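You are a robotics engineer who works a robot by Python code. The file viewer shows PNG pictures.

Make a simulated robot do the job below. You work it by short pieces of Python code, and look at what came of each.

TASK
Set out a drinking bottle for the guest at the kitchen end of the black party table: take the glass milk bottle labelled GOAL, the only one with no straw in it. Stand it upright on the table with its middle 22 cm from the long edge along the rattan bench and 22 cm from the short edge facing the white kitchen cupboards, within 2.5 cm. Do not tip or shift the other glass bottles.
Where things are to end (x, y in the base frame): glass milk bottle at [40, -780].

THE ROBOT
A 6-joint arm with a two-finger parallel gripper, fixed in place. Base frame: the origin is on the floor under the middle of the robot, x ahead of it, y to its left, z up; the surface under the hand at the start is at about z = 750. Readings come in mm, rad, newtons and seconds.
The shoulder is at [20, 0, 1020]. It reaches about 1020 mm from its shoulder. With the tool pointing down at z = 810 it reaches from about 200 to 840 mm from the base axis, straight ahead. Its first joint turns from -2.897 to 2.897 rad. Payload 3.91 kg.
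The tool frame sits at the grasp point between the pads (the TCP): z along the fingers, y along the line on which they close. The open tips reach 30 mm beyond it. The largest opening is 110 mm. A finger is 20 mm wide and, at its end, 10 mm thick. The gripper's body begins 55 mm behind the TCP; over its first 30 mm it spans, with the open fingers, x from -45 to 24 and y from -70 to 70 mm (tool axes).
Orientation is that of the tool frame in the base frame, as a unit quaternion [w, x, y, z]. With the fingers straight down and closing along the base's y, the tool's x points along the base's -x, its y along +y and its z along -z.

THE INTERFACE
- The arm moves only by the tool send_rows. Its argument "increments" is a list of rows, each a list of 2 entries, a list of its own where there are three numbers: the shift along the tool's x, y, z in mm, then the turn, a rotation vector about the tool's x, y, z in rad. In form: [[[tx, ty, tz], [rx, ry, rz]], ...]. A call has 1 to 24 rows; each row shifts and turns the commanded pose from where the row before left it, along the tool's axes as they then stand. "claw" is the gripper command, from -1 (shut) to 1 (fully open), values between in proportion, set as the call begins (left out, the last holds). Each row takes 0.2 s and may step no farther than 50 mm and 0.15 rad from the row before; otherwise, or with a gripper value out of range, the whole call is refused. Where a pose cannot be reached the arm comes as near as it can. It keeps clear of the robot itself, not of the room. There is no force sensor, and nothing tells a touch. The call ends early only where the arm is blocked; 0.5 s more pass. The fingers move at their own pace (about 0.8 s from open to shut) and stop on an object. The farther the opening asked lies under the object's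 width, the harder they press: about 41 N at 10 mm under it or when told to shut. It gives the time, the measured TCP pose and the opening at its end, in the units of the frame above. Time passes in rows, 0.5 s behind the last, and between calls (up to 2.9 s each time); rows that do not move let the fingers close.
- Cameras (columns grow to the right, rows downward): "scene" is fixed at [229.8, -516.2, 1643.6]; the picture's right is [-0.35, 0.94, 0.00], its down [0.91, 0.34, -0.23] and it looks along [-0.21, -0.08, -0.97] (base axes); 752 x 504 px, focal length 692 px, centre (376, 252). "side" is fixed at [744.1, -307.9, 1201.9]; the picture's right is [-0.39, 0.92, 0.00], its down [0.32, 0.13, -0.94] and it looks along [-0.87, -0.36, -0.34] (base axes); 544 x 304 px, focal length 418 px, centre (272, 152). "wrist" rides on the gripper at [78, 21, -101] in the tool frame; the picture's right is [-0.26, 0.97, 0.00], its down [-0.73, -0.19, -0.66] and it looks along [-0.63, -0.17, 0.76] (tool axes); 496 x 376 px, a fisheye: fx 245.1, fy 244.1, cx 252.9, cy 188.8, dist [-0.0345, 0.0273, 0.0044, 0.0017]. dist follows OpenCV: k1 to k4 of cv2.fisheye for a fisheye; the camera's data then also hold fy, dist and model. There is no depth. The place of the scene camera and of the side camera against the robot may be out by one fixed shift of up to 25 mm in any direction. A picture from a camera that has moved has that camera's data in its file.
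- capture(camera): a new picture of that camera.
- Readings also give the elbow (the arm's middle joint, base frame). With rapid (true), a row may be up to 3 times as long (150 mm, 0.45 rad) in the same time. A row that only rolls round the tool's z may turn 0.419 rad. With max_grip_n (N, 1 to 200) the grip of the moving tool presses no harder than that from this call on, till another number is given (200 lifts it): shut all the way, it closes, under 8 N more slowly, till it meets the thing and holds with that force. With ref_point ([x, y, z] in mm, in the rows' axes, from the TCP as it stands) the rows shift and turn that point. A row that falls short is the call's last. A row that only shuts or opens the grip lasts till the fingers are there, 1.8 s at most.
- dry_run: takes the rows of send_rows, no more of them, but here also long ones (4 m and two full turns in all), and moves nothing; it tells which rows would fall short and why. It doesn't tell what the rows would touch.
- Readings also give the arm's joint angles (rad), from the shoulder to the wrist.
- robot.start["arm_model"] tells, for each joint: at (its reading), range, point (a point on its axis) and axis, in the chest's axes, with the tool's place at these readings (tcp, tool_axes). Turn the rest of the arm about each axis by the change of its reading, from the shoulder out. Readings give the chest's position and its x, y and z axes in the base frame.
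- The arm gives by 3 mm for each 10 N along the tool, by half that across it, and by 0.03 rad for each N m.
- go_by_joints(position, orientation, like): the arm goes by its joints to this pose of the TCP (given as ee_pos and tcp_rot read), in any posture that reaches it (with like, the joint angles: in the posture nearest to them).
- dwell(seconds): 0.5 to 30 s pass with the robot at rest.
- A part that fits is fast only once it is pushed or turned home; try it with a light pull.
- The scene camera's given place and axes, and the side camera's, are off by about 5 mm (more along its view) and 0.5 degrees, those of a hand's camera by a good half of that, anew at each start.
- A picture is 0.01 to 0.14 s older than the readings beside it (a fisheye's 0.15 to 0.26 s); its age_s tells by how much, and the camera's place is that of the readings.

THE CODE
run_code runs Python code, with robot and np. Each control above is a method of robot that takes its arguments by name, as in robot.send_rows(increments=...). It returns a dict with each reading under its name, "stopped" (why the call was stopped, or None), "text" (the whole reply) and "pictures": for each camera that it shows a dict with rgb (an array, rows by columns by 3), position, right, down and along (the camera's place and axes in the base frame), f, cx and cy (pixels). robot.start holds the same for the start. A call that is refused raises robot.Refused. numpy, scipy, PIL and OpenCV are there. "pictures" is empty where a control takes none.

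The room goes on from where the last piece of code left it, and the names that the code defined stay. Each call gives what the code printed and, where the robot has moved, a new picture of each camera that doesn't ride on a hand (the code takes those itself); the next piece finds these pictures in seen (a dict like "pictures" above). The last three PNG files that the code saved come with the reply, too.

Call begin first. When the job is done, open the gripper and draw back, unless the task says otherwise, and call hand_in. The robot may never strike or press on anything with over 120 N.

Request:
begin()

```text
The code runs in /workdir/runs/start0.
time: 0.0
ee_pos: [213.7, -420.8, 1059.2]
tcp_rot: [0.0, 0.0, 1.0, -0.001]
gripper_width: 110.1
joint angles: [1.14, 0.307, 0.0, 1.614, 0.0, 1.22, -1.14]
elbow: [63.5, -90.0, 1429.4]
chest position: [0.4, -0.3, 1019.4]
chest axes: [[1.0, 0.0, 0.0], [0.0, 1.0, 0.0], [0.0, 0.0, 1.0]]
at 0 s; pictures: scene, side
```

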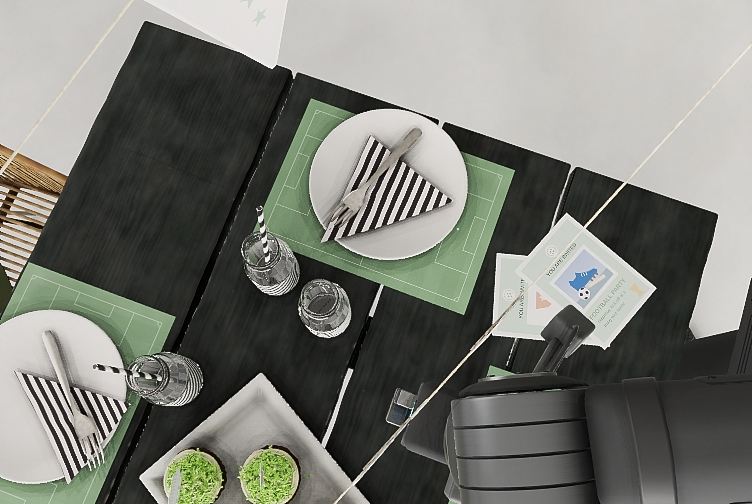

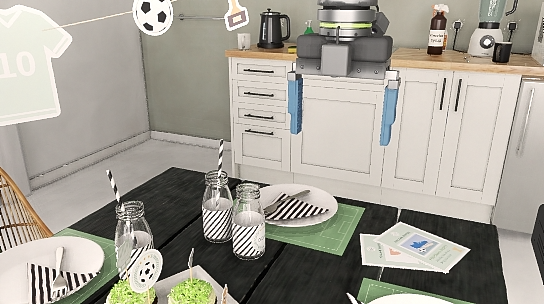

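```python
from PIL import Image
import cv2
s=robot.start
for k,v in s.items():
    if k!='pictures': print(k,v)
for c,p in s['pictures'].items():
    print(c,{k:v for k,v in p.items() if k!='rgb'})
w=robot.capture(camera='wrist')
print(w['text'])
pw=w['pictures']['wrist']
print({k:v for k,v in pw.items() if k!='rgb'})
Image.fromarray(pw['rgb']).resize((992,752),Image.LANCZOS).save('w0.png')
Image.fromarray(s['pictures']['scene']['rgb']).resize((1504,1008),Image.LANCZOS).save('s0.png')
Image.fromarray(s['pictures']['side']['rgb']).resize((1632,912),Image.LANCZOS).save('d0.png')
```

```text
stopped None
text time: 0.0
ee_pos: [213.7, -420.8, 1059.2]
tcp_rot: [0.0, 0.0, 1.0, -0.001]
gripper_width: 110.1
joint angles: [1.14, 0.307, 0.0, 1.614, 0.0, 1.22, -1.14]
elbow: [63.5, -90.0, 1429.4]
chest position: [0.4, -0.3, 1019.4]
chest axes: [[1.0, 0.0, 0.0], [0.0, 1.0, 0.0], [0.0, 0.0, 1.0]]
time 0.0
ee_pos [213.7, -420.8, 1059.2]
tcp_rot [0.0, 0.0, 1.0, -0.001]
gripper_width 110.1
joint angles [1.14, 0.307, 0.0, 1.614, 0.0, 1.22, -1.14]
elbow [63.5, -90.0, 1429.4]
chest position [0.4, -0.3, 1019.4]
chest axes [[1.0, 0.0, 0.0], [0.0, 1.0, 0.0], [0.0, 0.0, 1.0]]
arm_model {'at': [1.13987, 0.30631, 0.0, 1.61478, 0.0, 1.22033, -1.13987], 'range': [[-2.86234, 2.86234], [-1.46608, 2.05949], [0.0, 0.0], [0.03491, 2.6529], [-2.86234, 2.86234], [-2.00713, 2.00713], [-3.00197, 3.00197]], 'point': [[20.0, 0.0, -170.0], [20.0, 0.0, 0.0], [35.9, -34.5, 120.1], [61.0, -89.1, 409.5], [106.9, -189.0, 337.4], [213.6, -421.1, 244.0], [213.6, -421.1, 174.0]], 'axis': [[0.0, 0.0, -1.0], [0.9086, 0.4177, 0.0], [0.0, 0.0, 0.0], [0.9086, 0.4177, 0.0], [0.3923, -0.8534, -0.3433], [0.9086, 0.4177, 0.0], [0.0, -0.0001, -1.0]], 'slides': [False, False, False, False, False, False, False], 'tcp': [213.6,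 -421.1, 39.0], 'tool_axes': [[-1.0, -0.0001, 0.0], [-0.0001, 1.0, -0.0001], [0.0, -0.0001, -1.0]]}
scene {'position': array([ 229.8, -516.2, 1643.6]), 'right': array([-0.3541,  0.9352,  0.    ]), 'down': array([ 0.9103,  0.3447, -0.229 ]), 'along': array([-0.2142, -0.0811, -0.9734]), 'f': 692.4, 'cx': 376.0, 'cy': 252.0, 'age_s': 0.074}
wrist {'position': array([ 135.2, -400.8, 1160.2]), 'right': array([0.2576, 0.9662, 0.0012]), 'down': array([ 0.7291, -0.1952,  0.6559]), 'along': array([ 0.634 , -0.1681, -0.7548]), 'f': 245.1, 'cx': 252.9, 'cy': 188.8, 'fy': 244.1, 'dist': array([-0.0345,  0.0273,  0.0044,  0.0017]), 'model': 'fisheye', 'age_s': 0.216}
side {'position': array([ 744.1, -307.9, 1201.9]), 'right': array([-0.3887,  0.9214,  0.    ]), 'down': array([ 0.317 ,  0.1337, -0.939 ]), 'along': array([-0.8651, -0.3649, -0.3441]), 'f': 417.6, 'cx': 272.0, 'cy': 152.0, 'age_s': 0.076}
taken
{'position': array([ 135.2, -400.8, 1160.2]), 'right': array([0.2576, 0.9662, 0.0012]), 'down': array([ 0.7291, -0.1952,  0.6559]), 'along': array([ 0.634 , -0.1681, -0.7548]), 'f': 245.1, 'cx': 252.9, 'cy': 188.8, 'fy': 244.1, 'dist': array([-0.0345,  0.0273,  0.0044,  0.0017]), 'model': 'fisheye', 'age_s': 0.216}
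at 0 s; pictures: w0.png, s0.png, d0.png
```

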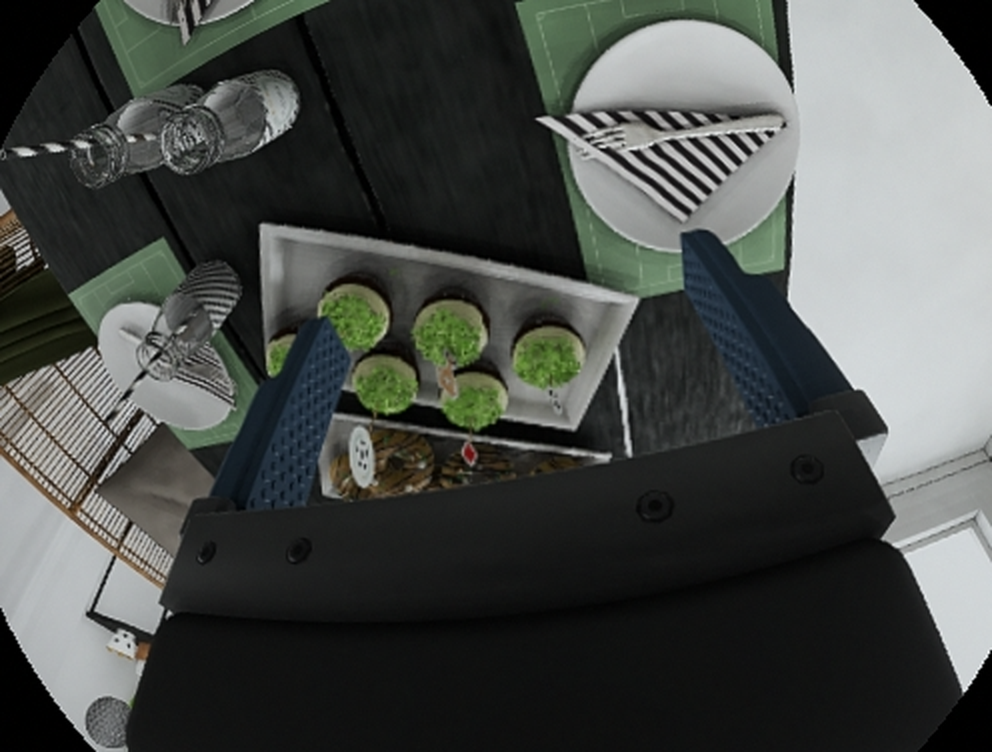

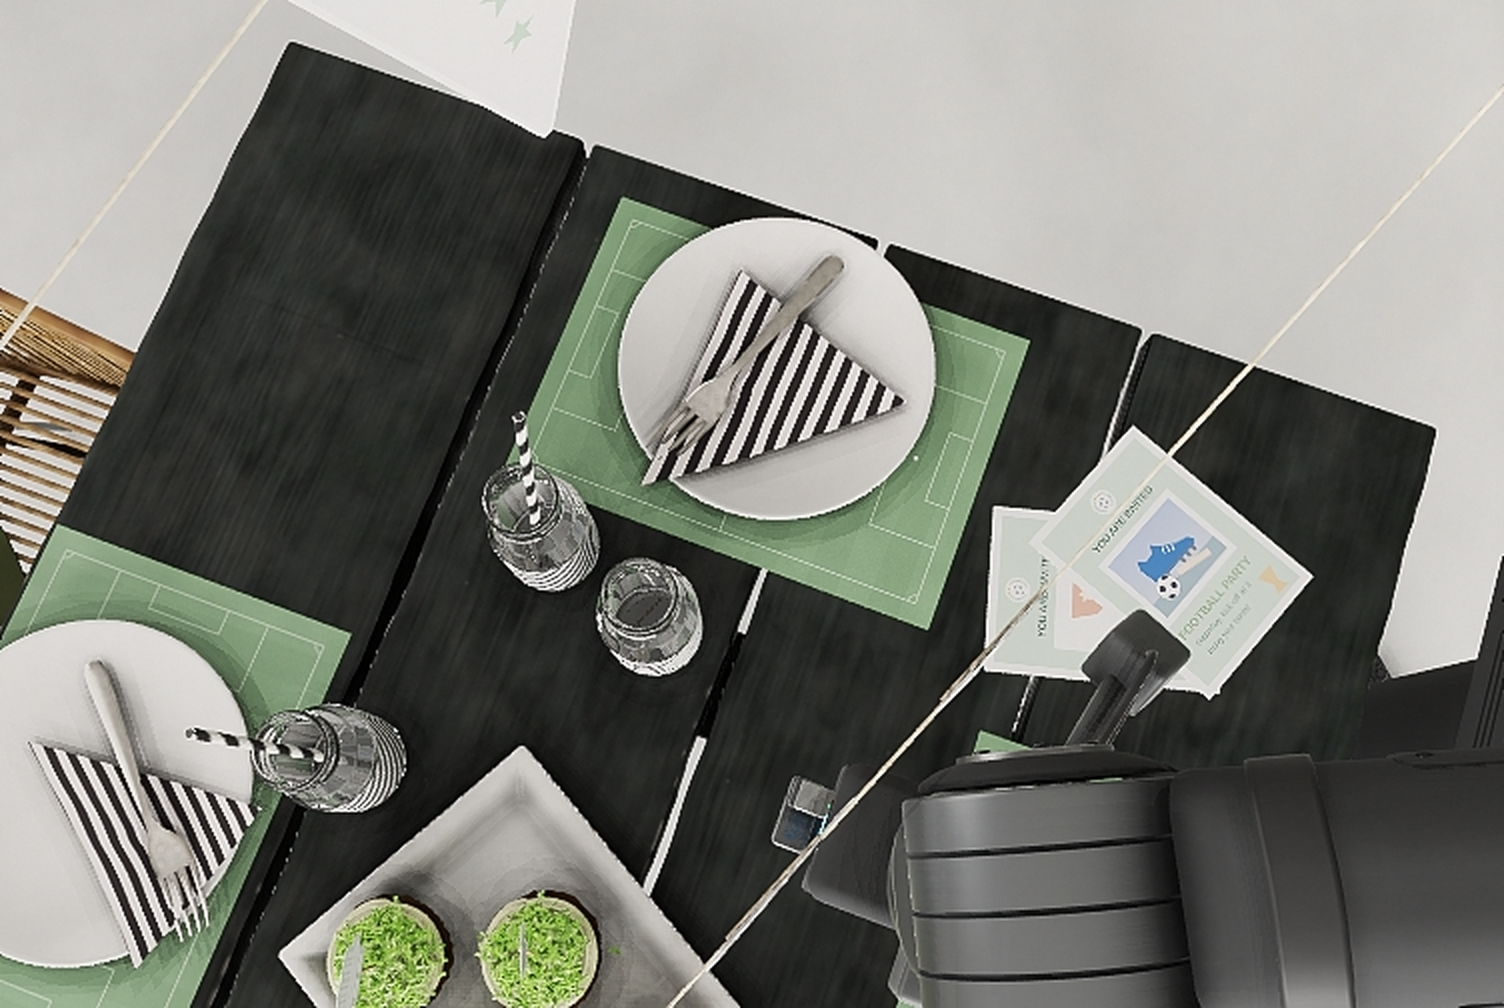

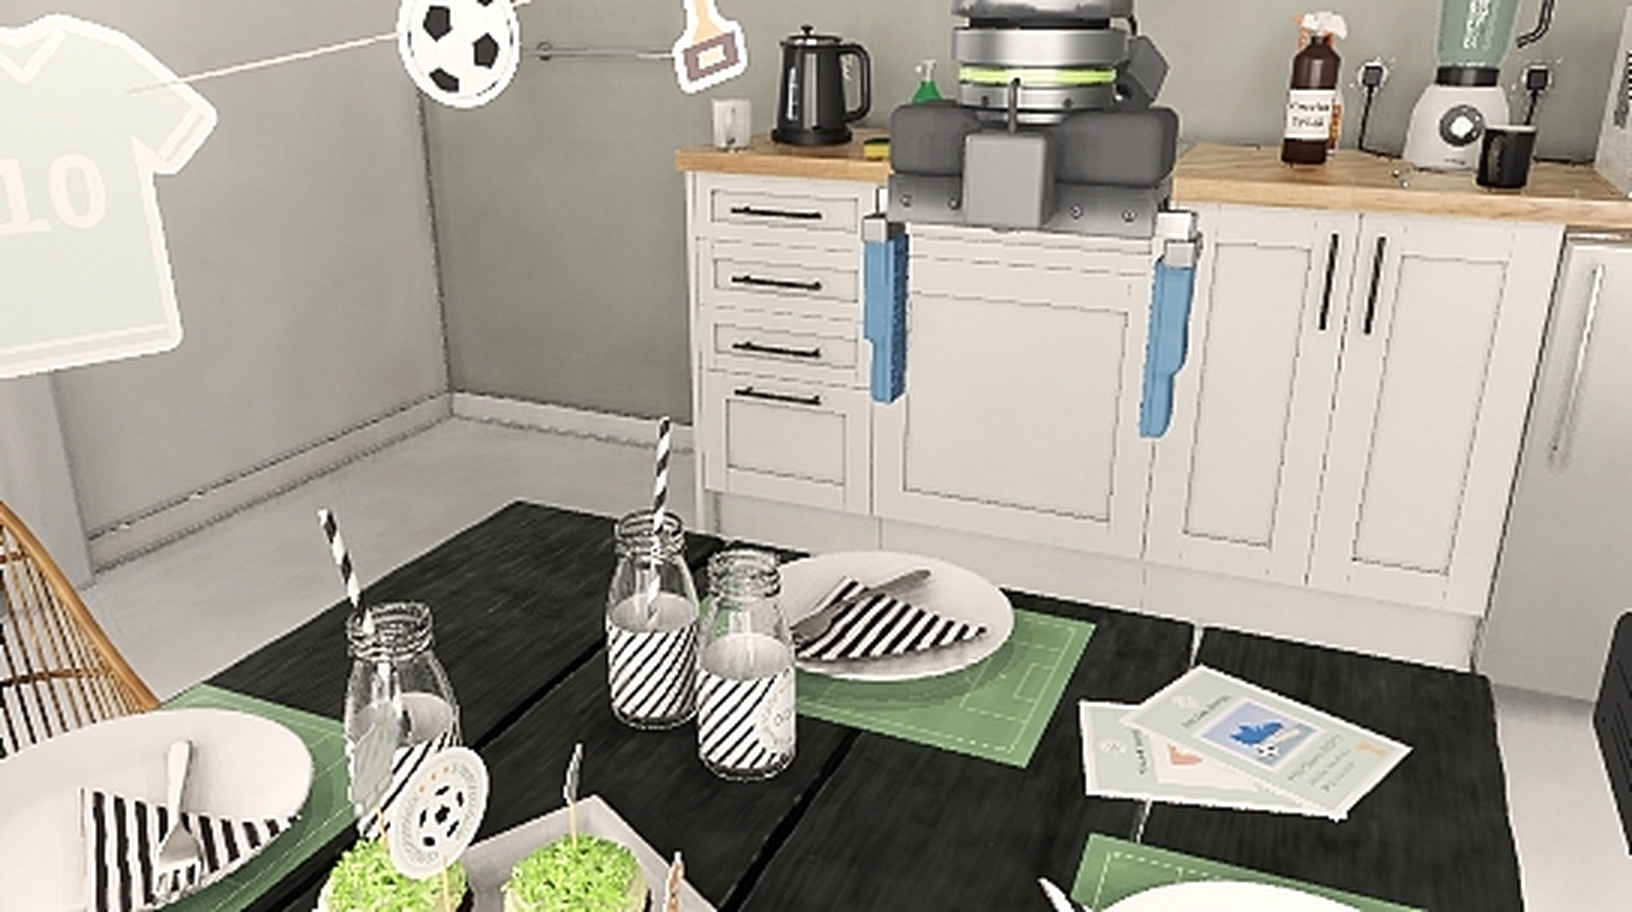

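```python
from scipy.spatial.transform import Rotation as Rot
def ray(p,u,v):
    if p.get('model')=='fisheye':
        K=np.array([[p['f'],0,p['cx']],[0,p['fy'],p['cy']],[0,0,1.]])
        x,y=cv2.fisheye.undistortPoints(np.array([[[u,v]]],float),K,np.array(p['dist'],float))[0,0]
    else:
        x,y=(u-p['cx'])/p['f'],(v-p['cy'])/p['f']
    d=np.array(p['along'])+x*np.array(p['right'])+y*np.array(p['down'])
    return np.array(p['position'],float),d/np.linalg.norm(d)
def onz(p,u,v,z):
    o,d=ray(p,u,v); return o+d*(z-o[2])/d[2]
def proj(p,P):
    P=np.atleast_2d(np.array(P,float))-p['position']
    c=np.stack([P@p['right'],P@p['down'],P@p['along']],1)
    if p.get('model')=='fisheye':
        r=np.hypot(c[:,0],c[:,1]); th=np.arctan2(r,c[:,2]); k=p['dist']
        td=th*(1+k[0]*th**2+k[1]*th**4+k[2]*th**6+k[3]*th**8)
        return np.stack([p['f']*td*c[:,0]/r+p['cx'],p['fy']*td*c[:,1]/r+p['cy']],1)
    return np.stack([p['f']*c[:,0]/c[:,2]+p['cx'],p['f']*c[:,1]/c[:,2]+p['cy']],1)
def tri(*rs):
    A=np.zeros((3,3));b=np.zeros(3)
    for o,d in rs:
        M=np.eye(3)-np.outer(d,d);A+=M;b+=M@o
    X=np.linalg.solve(A,b)
    return X.round(1),[round(float(np.linalg.norm(np.cross(X-o,d))),1) for o,d in rs]
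S0=s['pictures']['scene'];D0=s['pictures']['side'];W0=pw
print('goal mouth',tri(ray(S0,634/2,593/2),ray(D0,744/3,560/3),ray(W0,186/2,141/2)))
print('goal mouth',tri(ray(S0,634/2,593/2),ray(D0,744/3,560/3)))
print('B2 mouth',tri(ray(S0,519/2,500/2),ray(D0,649/3,521/3),ray(W0,94/2,157/2)))
print('B2 straw',tri(ray(S0,519/2,414/2),ray(D0,665/3,420/3)))
print('B3 mouth',tri(ray(S0,285/2,748/2),ray(D0,390/3,614/3)))
print('B3 straw',tri(ray(S0,188/2,735/2),ray(D0,324/3,512/3)))
print('corner',tri(ray(S0,290/2,42/2),ray(D0,520/3,502/3)))
print('corner2',tri(ray(S0,1436/2,431/2),ray(D0,1489/3,675/3)))
print('mat',tri(ray(S0,926/2,629/2),ray(D0,1026/3,767/3)))
print('mat',tri(ray(S0,1029/2,342/2),ray(D0,1096/3,624/3)))
print('mat',tri(ray(S0,58/2,525/2),ray(D0,203/3,685/3)))
for u,v in [(290,42),(1436,431),(135,362),(58,525),(622,197),(1029,342),(926,629),(351,633)]:
    print(u,v,onz(S0,u/2,v/2,750).round())
print(proj(S0,[[40,-780,750]])*2,proj(D0,[[40,-780,750]])*3)
print('tips',proj(D0,[[213.7,-420.8-60,1029],[213.7,-420.8+60,1029]])*3,proj(S0,[[213.7,-420.8-60,1029]])*2)
```

```text
goal mouth (array([ 126.2, -617.9,  878.1]), [8.5, 4.1, 7.0])
goal mouth (array([ 131.5, -618.4,  884.6]), [4.7, 4.7])
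B2 mouth (array([  98.4, -699.7,  879.4]), [9.1, 3.9, 7.5])
B2 straw (array([  72. , -702.6,  944.1]), [4.3, 4.3])
B3 mouth (array([ 275.7, -761.6,  888.9]), [5.1, 5.1])
B3 straw (array([ 283.2, -790.3,  947.2]), [5.0, 5.0])
corner (array([ -174.3, -1015.9,   745.3]), [9.4, 9.4])
corner2 (array([-182.5, -171.2,  738.2]), [3.2, 3.2])
mat (array([  68.9, -451.8,  743.3]), [3.3, 3.3])
mat (array([-144.5, -449.7,  741.5]), [4.0, 4.0])
mat (array([  205.2, -1008.2,   750.7]), [6.2, 6.2])
290 42 [ -168. -1022.   750.]
1436 431 [-176. -179.  750.]
135 362 [   89. -1018.   750.]
58 525 [  209. -1014.   750.]
622 197 [-141. -754.  750.]
1029 342 [-140. -454.  750.]
926 629 [  71. -456.  750.]
351 633 [ 206. -803.  750.]
[[485.26140617 416.2167056 ]] [[600.2976933  640.55277895]]
tips [[ 916.96005373  393.7291529 ]
 [1182.82295637  426.04255337]] [[841.74186206 823.79717152]]
at 0 s; pictures: none, as the robot has not moved
```

```python
def plane(p,a,b):
    o,d1=ray(p,*a);_,d2=ray(p,*b);n=np.cross(d1,d2);return o,n/np.linalg.norm(n)
def hit(r,pl):
    o,d=r;q,n=pl;t=((q-o)@n)/(d@n);return (o+t*d).round(),round(t)
P1=plane(S0,(752,44),(335,502));P2=plane(S0,(132,0),(0,172))
print(P1,P2)
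for nm,(u,v) in dict(strA=(130,92),strB=(400,35),strC=(530,0),ballbot=(462,107),trophybot=(712,90),shirt1=(180,345),shirt2=(0,378)).items():
    r=ray(D0,u/3,v/3);print(nm,r[1].round(2),hit(r,P1),hit(r,P2))
for z in (1100,1200,1300,1400,1500):
    print(z,'shirt',onz(S0,548/2,135/2,z).round(),onz(S0,290/2,0,z).round(),'s1',onz(S0,752,44,z).round(),onz(S0,335,502,z).round(),'s2',onz(S0,132,0,z).round(),onz(S0,0,172,z).round())
Image.fromarray(S0['rgb'][250:504,300:600]).resize((1200,1016),Image.LANCZOS).save('a.png')
Image.fromarray(S0['rgb'][120:360,170:410]).resize((1200,1200),Image.LANCZOS).save('b.png')
```

```text
(array([ 229.8, -516.2, 1643.6]), array([-0.38614019, -0.92161385, -0.03903425])) (array([ 229.8, -516.2, 1643.6]), array([-0.14840109, -0.81455279,  0.56078594]))
strA [-0.63 -0.77 -0.06] (array([ 498., -609., 1178.]), 390) (array([ 291., -861., 1158.]), 717)
strB [-0.76 -0.65 -0.03] (array([ 425., -579., 1191.]), 419) (array([ 143., -819., 1182.]), 789)
strC [-0.82 -0.57 -0.  ] (array([ 382., -561., 1201.]), 442) (array([  55., -790., 1200.]), 841)
ballbot [-0.78 -0.62 -0.08] (array([ 409., -571., 1169.]), 427) (array([  71., -837., 1136.]), 859)
trophybot [-0.89 -0.46 -0.07] (array([ 314., -531., 1169.]), 486) (array([-189., -792., 1132.]), 1054)
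shirt1 [-0.62 -0.75 -0.23] (array([ 498., -606., 1110.]), 397) (array([ 211., -954., 1002.]), 861)
shirt2 [-0.53 -0.81 -0.24] (array([ 539., -623., 1109.]), 387) (array([ 315., -969., 1008.]), 812)
1100 shirt [ -11. -701. 1100.] [ -31. -833. 1100.] s1 [-179. -322. 1100.] [ 300. -522. 1100.] s2 [ -27. -844. 1100.] [ 157. -877. 1100.]
1200 shirt [  33. -667. 1200.] [  17. -775. 1200.] s1 [-104. -358. 1200.] [ 287. -521. 1200.] s2 [  20. -783. 1200.] [ 170. -811. 1200.]
1300 shirt [  77. -633. 1300.] [  65. -716. 1300.] s1 [ -28. -393. 1300.] [ 274. -520. 1300.] s2 [  67. -723. 1300.] [ 184. -744. 1300.]
1400 shirt [ 122. -599. 1400.] [ 113. -658. 1400.] s1 [  47. -429. 1400.] [ 261. -519. 1400.] s2 [ 115. -663. 1400.] [ 197. -678. 1400.]
1500 shirt [ 166. -565. 1500.] [ 161. -600. 1500.] s1 [ 122. -465. 1500.] [ 248. -518. 1500.] s2 [ 162. -603. 1500.] [ 211. -612. 1500.]
at 0 s; pictures: a.png, b.png
```

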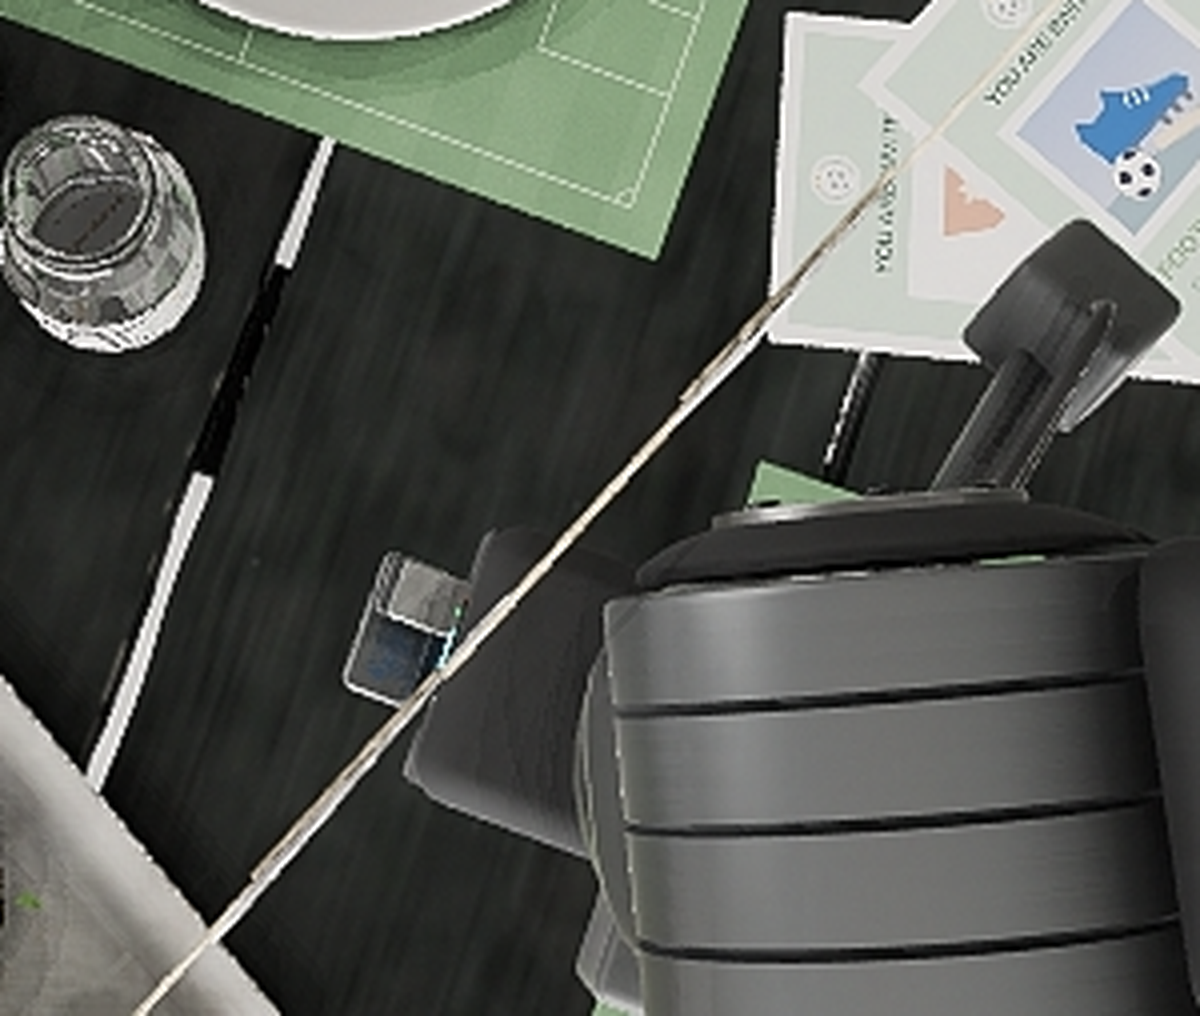

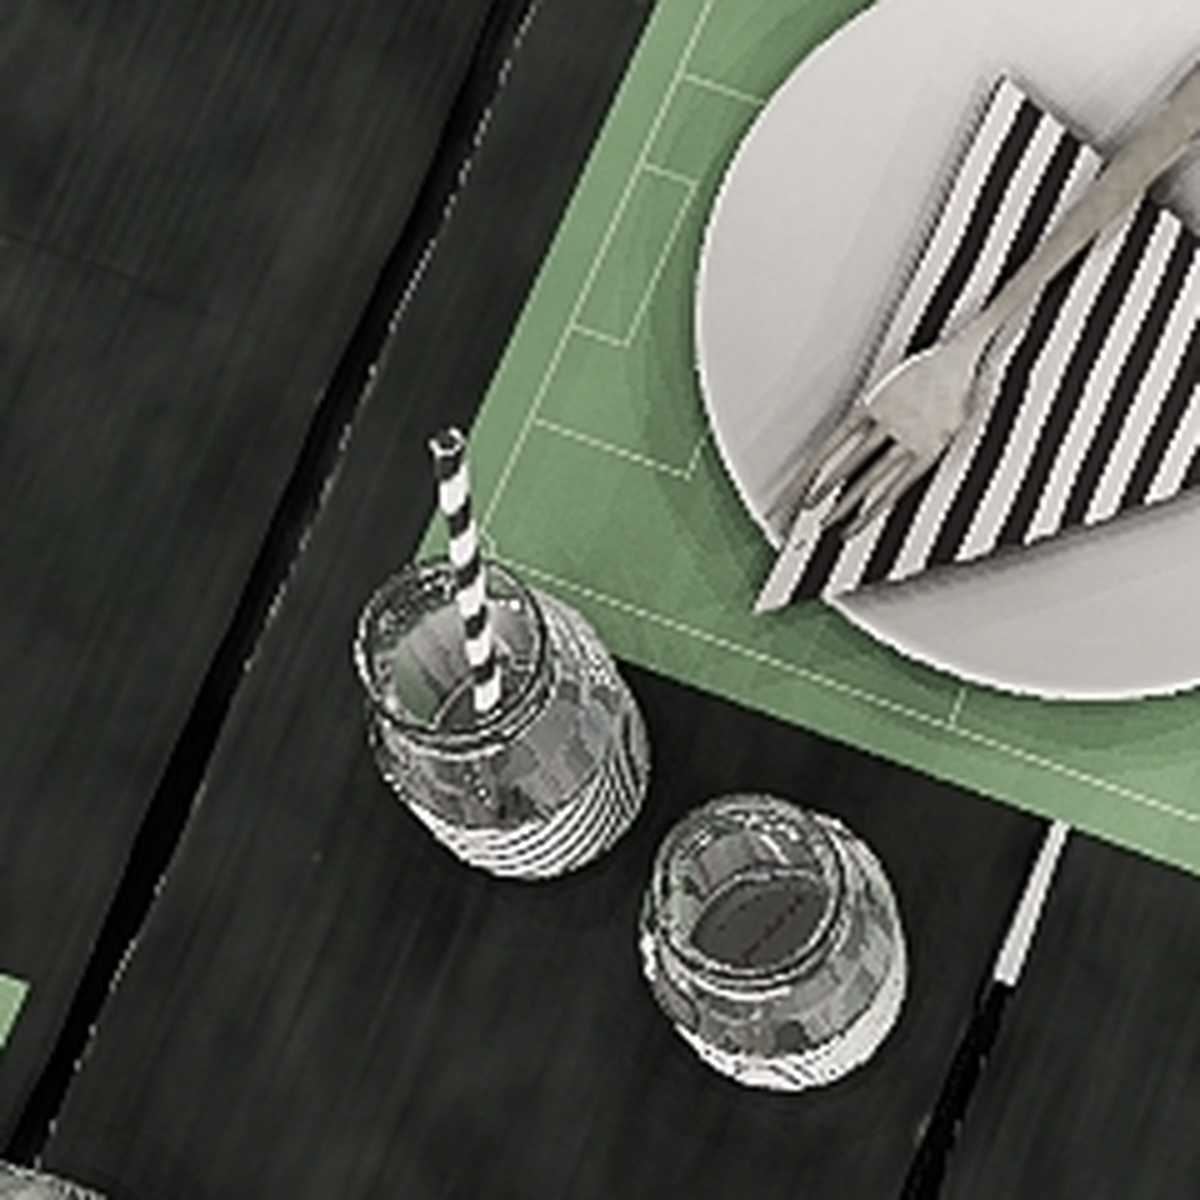

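```python
last=s
def Rq(q): return Rot.from_quat([q[1],q[2],q[3],q[0]])
def pose(r=None):
    r=r or last; return np.array(r['ee_pos'],float),Rq(r['tcp_rot'])
def RR(az,tilt):
    # az: heading (deg) the fingers lean to; tool x points back/down
    a,t=np.radians(az),np.radians(tilt);h=np.array([np.cos(a),np.sin(a),0]);up=np.array([0,0,1.])
    z=h*np.sin(t)-up*np.cos(t);x=-h*np.cos(t)-up*np.sin(t)
    return Rot.from_matrix(np.stack([x,np.cross(z,x),z],1))
def rows_to(p0,R0,p1,R1,step=25,ang=0.12):
    p1=np.array(p1,float);rv=(R0.inv()*R1).as_rotvec()
    n=max(1,int(np.ceil(max(np.linalg.norm(p1-p0)/step,np.linalg.norm(rv)/ang))))
    return [[(R0*Rot.from_rotvec(rv*i/n)).inv().apply((p1-p0)/n).tolist(),(rv/n).tolist()] for i in range(n)]
def show(r):
    print(r['time'],r['ee_pos'],r['tcp_rot'],'w',r['gripper_width'],'q',r['joint angles'],'elbow',r['elbow'],'stopped',r['stopped'])
def go(p1,R1=None,step=25,ang=0.12,**k):
    global last
    p0,R0=pose();R1=R0 if R1 is None else R1
    rows=rows_to(p0,R0,p1,R1,step,ang)
    for i in range(0,len(rows),24):
        last=robot.send_rows(increments=rows[i:i+24],**k)
        if last['stopped']: show(last);raise RuntimeError(last['text'])
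    show(last)
def wr(name,sc=2):
    p=robot.capture(camera='wrist')['pictures']['wrist']
    Image.fromarray(p['rgb']).resize((496*sc,376*sc),Image.LANCZOS).save(name+'.png');return p
p0,R0=pose()
pa,Ra=np.array([230,-340,1040.]),R0
pb,Rb=np.array([300,-200,1000.]),RR(-100,0)
pc,Rc=np.array([270,-310,1080.]),RR(-100,90)
rows=rows_to(p0,R0,pa,Ra,200,1)+rows_to(pa,Ra,pb,Rb,50,.4)+rows_to(pb,Rb,pc,Rc,50,.3)
print(robot.dry_run(increments=rows)['text'])
go(pa,Ra);go(pb,Rb)
W1=wr('w1')
```

```text
every row is in reach
1.3 [230.3, -339.7, 1038.9] [0.0, 0.0, 1.0, -0.002] w 110.1 q [1.016, 0.185, 0.0, 1.817, -0.002, 1.138, -1.016] elbow [47.0, -39.4, 1439.6] stopped None
4.8 [299.3, -199.6, 1000.3] [-0.001, 0.766, 0.643, 0.0] w 110.1 q [0.621, 0.115, 0.0, 2.005, 0.0, 1.025, 1.124] elbow [35.0, -8.0, 1441.1] stopped None
at 5 s; pictures: scene, side, w1.png
```

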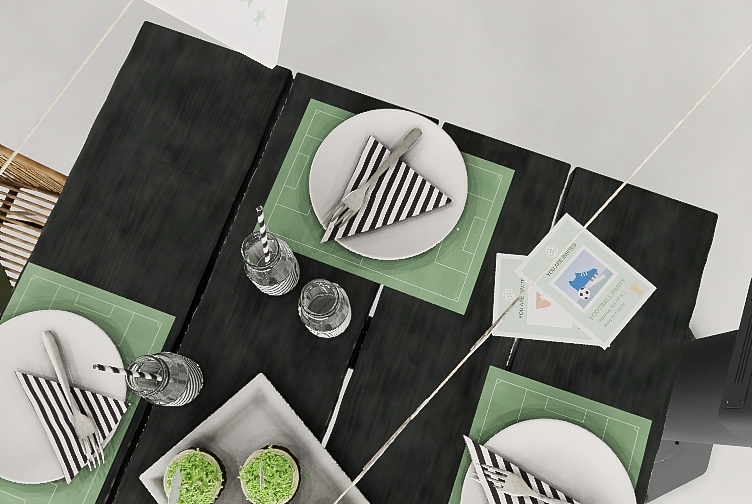

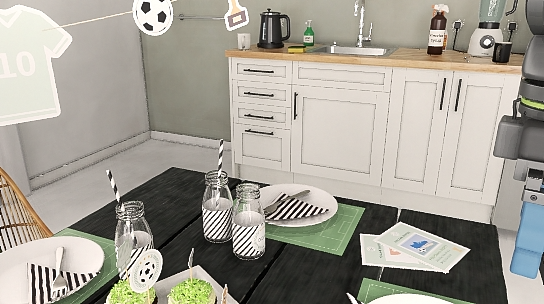

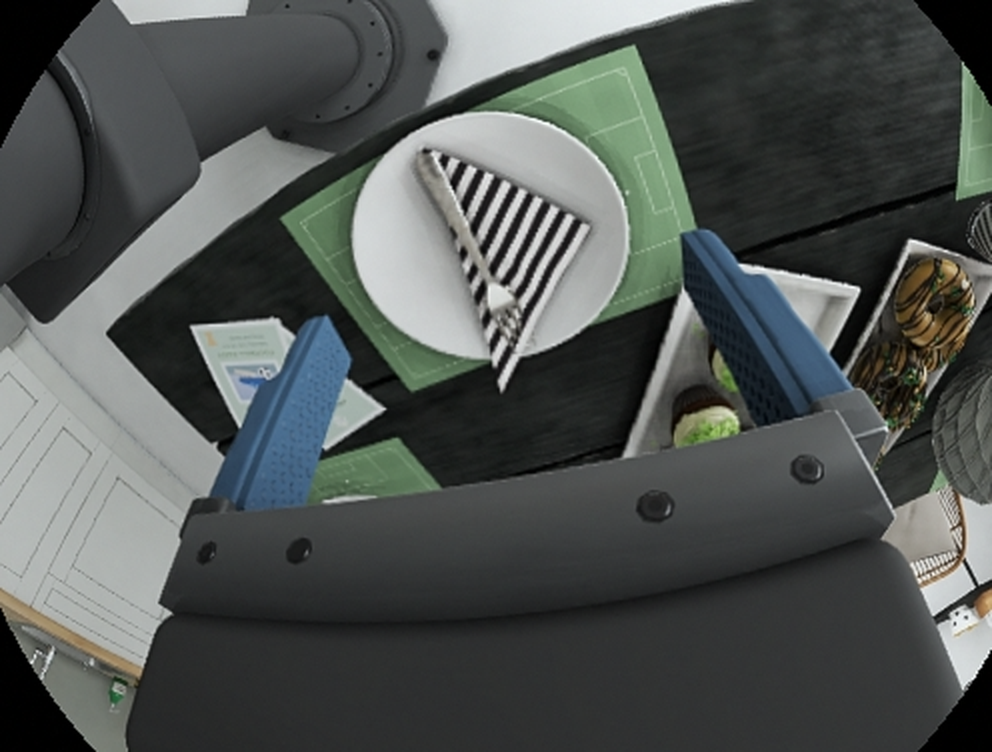

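```python
go([285,-260,1010],RR(-100,50))
W2=wr('w2')
go([270,-310,1080],RR(-100,100))
W3=wr('w3',3)
```

```text
7.0 [283.2, -261.9, 1009.8] [0.272, 0.696, 0.581, -0.323] w 110.1 q [0.351, 0.168, 0.0, 2.162, -1.11, 0.998, 2.133] elbow [60.2, -13.5, 1440.1] stopped None
8.9 [273.0, -310.2, 1081.6] [-0.492, -0.491, -0.415, 0.587] w 110.1 q [0.368, 0.433, 0.0, 2.227, -1.826, 1.635, 2.665] elbow [156.4, -52.1, 1416.2] stopped None
at 9 s; pictures: scene, side, w2.png, w3.png
```

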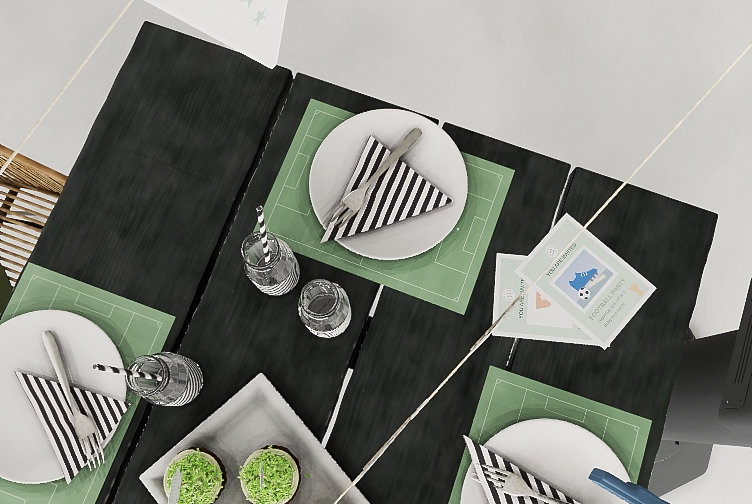

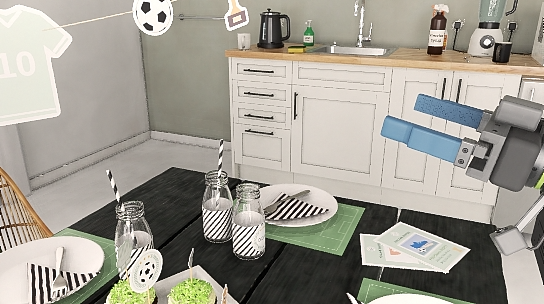

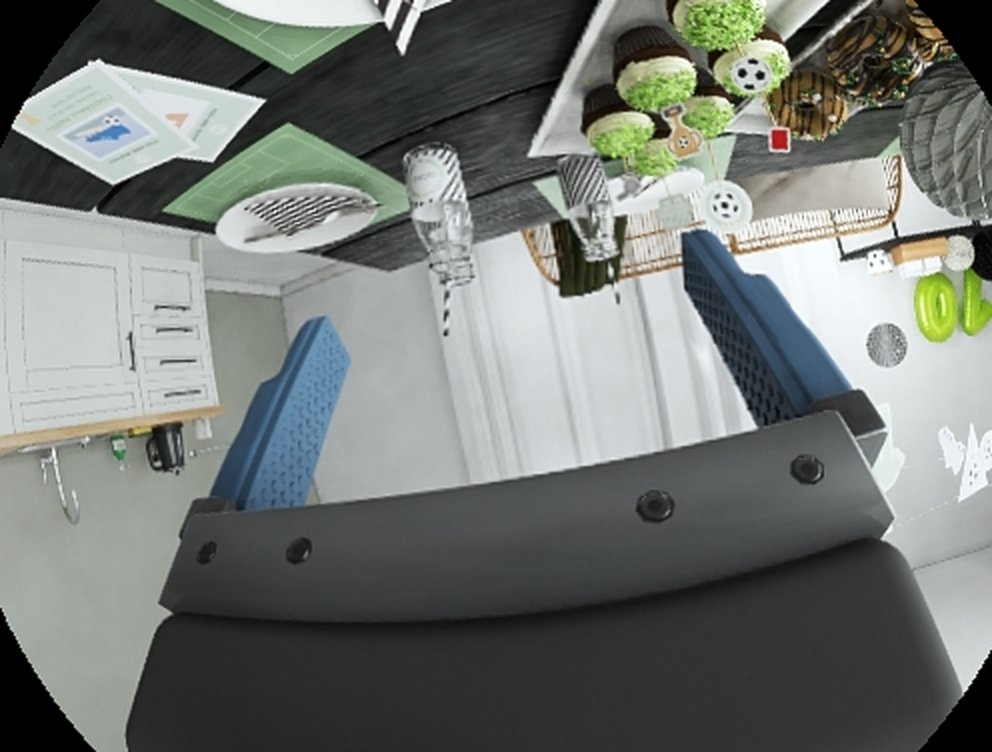

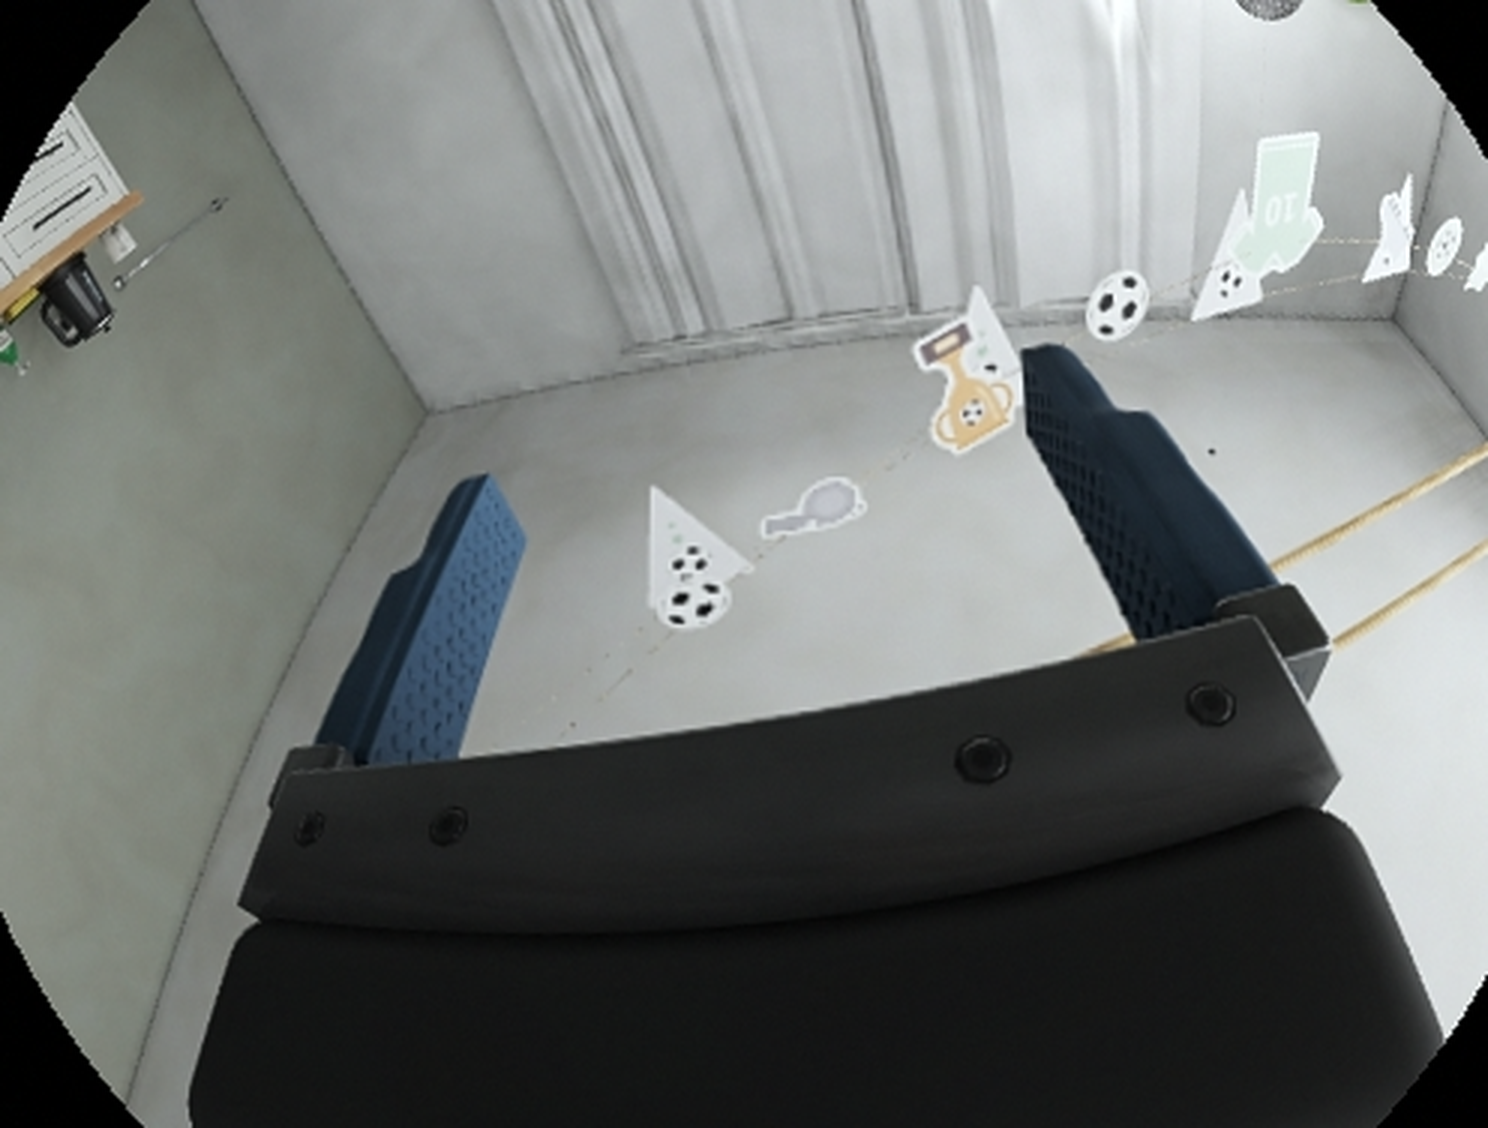

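```python
print('tri tip',tri(ray(W3,655/3,487/3),ray(S0,548/2,135/2)))
print('ball2',tri(ray(W3,1118/3,305/3),ray(D0,460/3,42/3)))
print('trophy',tri(ray(W3,942/3,343/3),ray(D0,712/3,58/3)))
for nm,(u,v) in dict(ball=(692,600),balllow=(692,572),whistle=(815,505),wlow=(830,478),wl2=(765,518),trophy=(935,325),str1=(620,685),str2=(560,740),str3=(880,470)).items():
    print(nm,hit(ray(W3,u/3,v/3),P1))
for u,v in [(1300,560),(1480,455),(1340,640),(1480,550),(1100,650)]:
    print('rope',ray(W3,u/3,v/3)[1].round(2))
print(W3['position'])
print('goal mouth',tri(ray(W0,186/2,141/2),ray(W2,450/2,268/2)))
print('straw tip',tri(ray(W0,2/2,153/2),ray(W2,447/2,334/2)))
print('mat corner',onz(W2,290/2,123/2,750),onz(W1,400/2,438/2,750),onz(S0,926/2,629/2,750),tri(ray(W2,290/2,123/2),ray(W1,400/2,438/2)))
print('mat2 corner',onz(W2,291/2,74/2,750),onz(W1,413/2,392/2,750),onz(W0,516/2,3/2,750),onz(seen['scene'],490,366,750),tri(ray(W2,291/2,74/2),ray(W1,413/2,392/2),ray(W0,516/2,3/2)))
Image.fromarray(W2['rgb'][60:180,170:290]).resize((960,960),Image.LANCZOS).save('a.png')
```

```text
tri tip (array([  90.5, -608.4, 1352.7]), [12.2, 12.2])
ball2 (array([ 408.7, -563.2, 1196.3]), [9.1, 9.1])
trophy (array([ 310.2, -526.2, 1188. ]), [9.3, 9.3])
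ball (array([ 148., -468., 1322.]), 442)
balllow (array([ 156., -471., 1298.]), 422)
whistle (array([ 229., -500., 1282.]), 409)
wlow (array([ 240., -504., 1265.]), 398)
wl2 (array([ 202., -489., 1277.]), 404)
trophy (array([ 305., -528., 1189.]), 362)
str1 (array([  80., -442., 1381.]), 503)
str2 (array([  16., -417., 1424.]), 558)
str3 (array([ 266., -516., 1273.]), 408)
rope [ 0.45 -0.53  0.72]
rope [ 0.65 -0.53  0.54]
rope [ 0.49 -0.43  0.76]
rope [ 0.65 -0.45  0.61]
rope [ 0.18 -0.5   0.85]
[ 307.3 -227.5  987.8]
goal mouth (array([ 123.4, -602.3,  890.2]), [0.7, 0.7])
straw tip (array([  61.6, -695.3,  946.9]), [0.1, 0.1])
mat corner [  66.82546725 -435.66540069  750.        ] [  60.89914214 -434.98207675  750.        ] [  71.11754442 -455.50209638  750.        ] (array([  54.7, -445.7,  739.6]), [2.5, 2.5])
mat2 corner [ 116.68692913 -382.24054213  750.        ] [ 111.81294853 -382.29559686  750.        ] [ 113.72414661 -386.49770826  750.        ] [ 121.42599435 -401.63581103  750.        ] (array([ 112.3, -385.6,  746.4]), [1.3, 2.7, 1.4])
at 9 s; pictures: a.png
```

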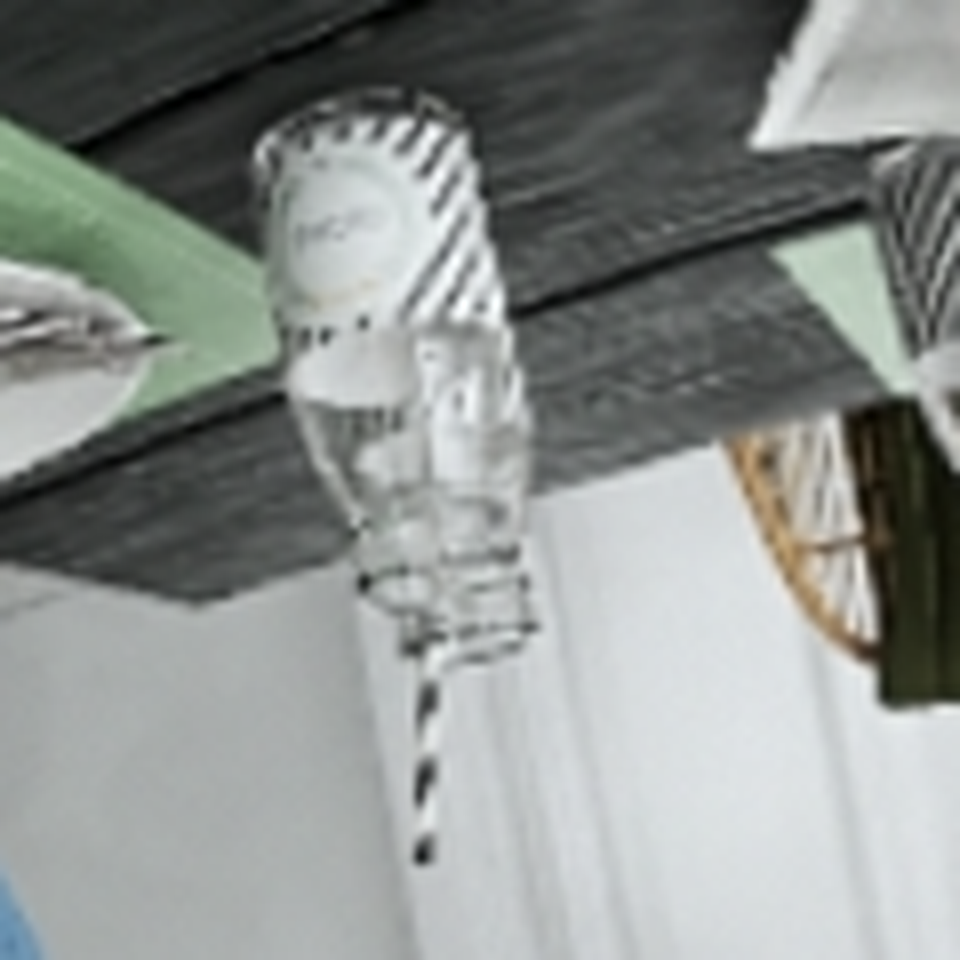

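```python
from scipy.optimize import least_squares
am=s['arm_model'];C0=np.array([0,0,1020.])
AP=np.array(am['point'])+C0;AA=np.array(am['axis']);Q0=np.array(am['at'])
def fk(q):
    R=Rot.identity();t=np.zeros(3);pts=[]
    for i in range(7):
        pts.append(R.apply(AP[i])+t)
        if i==2: continue
        Ri=Rot.from_rotvec(AA[i]/np.linalg.norm(AA[i])*(q[i]-Q0[i]))
        t=R.apply(AP[i]-Ri.apply(AP[i]))+t;R=R*Ri
    return R.apply(np.array(am['tcp'])+C0)+t,R*Rot.from_matrix(np.array(am['tool_axes']).T),np.array(pts)
def ik(p,R,q0):
    def f(x):
        a,b,_=fk(np.insert(x,2,0));return np.r_[a-p,200*(b.inv()*R).as_rotvec()]
    r=least_squares(f,np.delete(q0,2));return np.insert(r.x,2,0),np.linalg.norm(r.fun)
print(fk(last['joint angles'])[0],last['ee_pos'])
G=np.array([[156,-456,1283],[130,-446,1310],[175,-463,1300],[240,-489,1250],[205,-476,1262],[305,-515,1168],[285,-508,1175],[330,-525,1170],[80,-428,1362],[48,-415,1385],[16,-403,1405],[-30,-385,1435],[85,-595,1345],[408,-555,1170]],float)
def segd(P,a,b):
    t=np.clip((P-a)@(b-a)/((b-a)@(b-a)),0,1);return np.linalg.norm(P-(a+np.outer(t,b-a)),axis=1)
def clear(p,R,q0):
    q,e=ik(np.array(p,float),R,q0);_,_,J=fk(q)
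    d=min(segd(G,J[1],J[3]).min(),segd(G,J[3],J[4]).min(),segd(G,J[4],J[5]).min(),segd(G,J[5],np.array(p,float)).min())
    return q,e,d
qn=np.array([1.3,.5,0,1.6,0,.5,0.])
for tilt in (0,20,30,40,55):
  for az in (-110,-80,-60):
    o=[]
    for p in ([123,-602,870],[123,-602,940],[-30,-600,940],[-30,-770,940],[40,-780,870]):
        q,e,d=clear(p,RR(az,tilt),qn);o.append((round(d),round(e),round(q[5],2)))
    print(tilt,az,o)
```

```text
[ 272.91532926 -309.69929987 1080.99424476] [273.0, -310.2, 1081.6]
0 -110 [(112, 0, np.float64(0.98)), (85, 0, np.float64(1.12)), (136, 0, np.float64(1.1)), (180, 0, np.float64(1.48)), (177, 0, np.float64(1.39))]
0 -80 [(112, 0, np.float64(0.98)), (85, 0, np.float64(1.12)), (136, 0, np.float64(1.1)), (180, 0, np.float64(1.48)), (177, 0, np.float64(1.39))]
0 -60 [(112, 0, np.float64(0.98)), (85, 0, np.float64(1.12)), (136, 0, np.float64(1.1)), (180, 0, np.float64(1.48)), (177, 0, np.float64(1.39))]
20 -110 [(121, 0, np.float64(0.59)), (90, 0, np.float64(0.73)), (150, 0, np.float64(0.65)), (139, 0, np.float64(0.94)), (137, 0, np.float64(0.87))]
20 -80 [(133, 0, np.float64(0.5)), (105, 0, np.float64(0.64)), (156, 0, np.float64(0.65)), (146, 0, np.float64(0.93)), (148, 0, np.float64(0.83))]
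20 -60 [(138, 0, np.float64(0.54)), (114, 0, np.float64(0.68)), (156, 0, np.float64(0.75)), (154, 0, np.float64(1.02)), (156, 0, np.float64(0.9))]
30 -110 [(134, 0, np.float64(0.45)), (105, 0, np.float64(0.57)), (161, 0, np.float64(0.44)), (133, 0, np.float64(0.69)), (131, 0, np.float64(0.63))]
30 -80 [(149, 0, np.float64(0.24)), (124, 0, np.float64(0.39)), (169, 0, np.float64(0.43)), (141, 0, np.float64(0.68)), (142, 0, np.float64(0.56))]
30 -60 [(153, 0, np.float64(0.36)), (134, 0, np.float64(0.48)), (167, 0, np.float64(0.61)), (150, 0, np.float64(0.83)), (152, 0, np.float64(0.7))]
40 -110 [(148, 0, np.float64(0.42)), (125, 0, np.float64(0.48)), (174, 0, np.float64(0.27)), (132, 0, np.float64(0.47)), (129, 0, np.float64(0.45))]
40 -80 [(163, 0, np.float64(-0.02)), (145, 0, np.float64(0.13)), (180, 0, np.float64(0.26)), (141, 0, np.float64(0.44)), (139, 0, np.float64(0.31))]
40 -60 [(156, 0, np.float64(0.29)), (155, 0, np.float64(0.34)), (174, 0, np.float64(0.55)), (150, 0, np.float64(0.69)), (150, 0, np.float64(0.54))]
55 -110 [(167, 0, np.float64(-0.6)), (155, 0, np.float64(-0.56)), (182, 0, np.float64(-0.38)), (134, 0, np.float64(0.3)), (130, 0, np.float64(0.38))]
55 -80 [(159, 0, np.float64(-0.43)), (176, 0, np.float64(-0.27)), (182, 0, np.float64(-0.37)), (143, 0, np.float64(-0.25)), (140, 0, np.float64(-0.19))]
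55 -60 [(147, 0, np.float64(-0.51)), (176, 0, np.float64(-0.43)), (177, 0, np.float64(0.64)), (156, 0, np.float64(0.61)), (156, 0, np.float64(0.5))]
at 9 s; pictures: none, as the robot has not moved
```

```python
def check(wps):
    p0,R0=pose();q=np.array(last['joint angles'])
    for p1,R1 in wps:
        p1=np.array(p1,float);rv=(R0.inv()*R1).as_rotvec();ds=[];es=[];j6=[]
        for t in np.linspace(0,1,9)[1:]:
            q,e,d=clear(p0+(p1-p0)*t,R0*Rot.from_rotvec(rv*t),q);ds.append(d);es.append(e);j6.append(q[5])
        print(p1,'min clear',round(min(ds)),'err',round(max(es),1),'min j6',round(min(j6),2),'q',q.round(2));p0,R0=p1,R1
wps=[([285,-260,1000],RR(-100,45)),([220,-320,950],RR(-90,15)),([60,-400,930],RR(-80,15)),([60,-500,930],RR(-70,15))]
check(wps)
for p,R in wps: go(p,R)
W4=wr('w4',3)
```

```text
[ 285. -260. 1000.] min clear 229 err 0.0 min j6 0.94 q [ 0.38  0.17  0.    2.15 -1.03  0.94  2.05]
[ 220. -320.  950.] min clear 239 err 0.0 min j6 0.63 q [ 0.93  0.2   0.    2.1  -0.26  0.65  0.84]
[  60. -400.  930.] min clear 207 err 0.0 min j6 0.53 q [ 1.48  0.28  0.    2.08  0.04  0.53 -0.12]
[  60. -500.  930.] min clear 165 err 0.0 min j6 0.54 q [ 1.52  0.47  0.    1.8   0.13  0.63 -0.4 ]
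11.0 [284.7, -257.0, 998.6] [0.248, 0.706, 0.594, -0.294] w 110.1 q [0.377, 0.168, 0.0, 2.155, -1.031, 0.946, 2.061] elbow [62.0, -13.9, 1440.1] stopped None
12.4 [220.5, -321.8, 950.8] [0.093, 0.703, 0.7, -0.089] w 110.1 q [0.932, 0.208, 0.0, 2.093, -0.25, 0.646, 0.827] elbow [53.9, -47.1, 1436.7] stopped None
14.4 [58.8, -400.5, 930.7] [0.097, 0.638, 0.759, -0.083] w 110.1 q [1.482, 0.279, 0.0, 2.073, 0.033, 0.532, -0.11] elbow [27.0, -87.4, 1432.5] stopped None
15.6 [60.7, -497.2, 929.3] [0.107, 0.568, 0.812, -0.076] w 110.1 q [1.518, 0.464, 0.0, 1.806, 0.129, 0.62, -0.393] elbow [30.6, -158.7, 1410.7] stopped None
at 16 s; pictures: scene, side, w4.png
```

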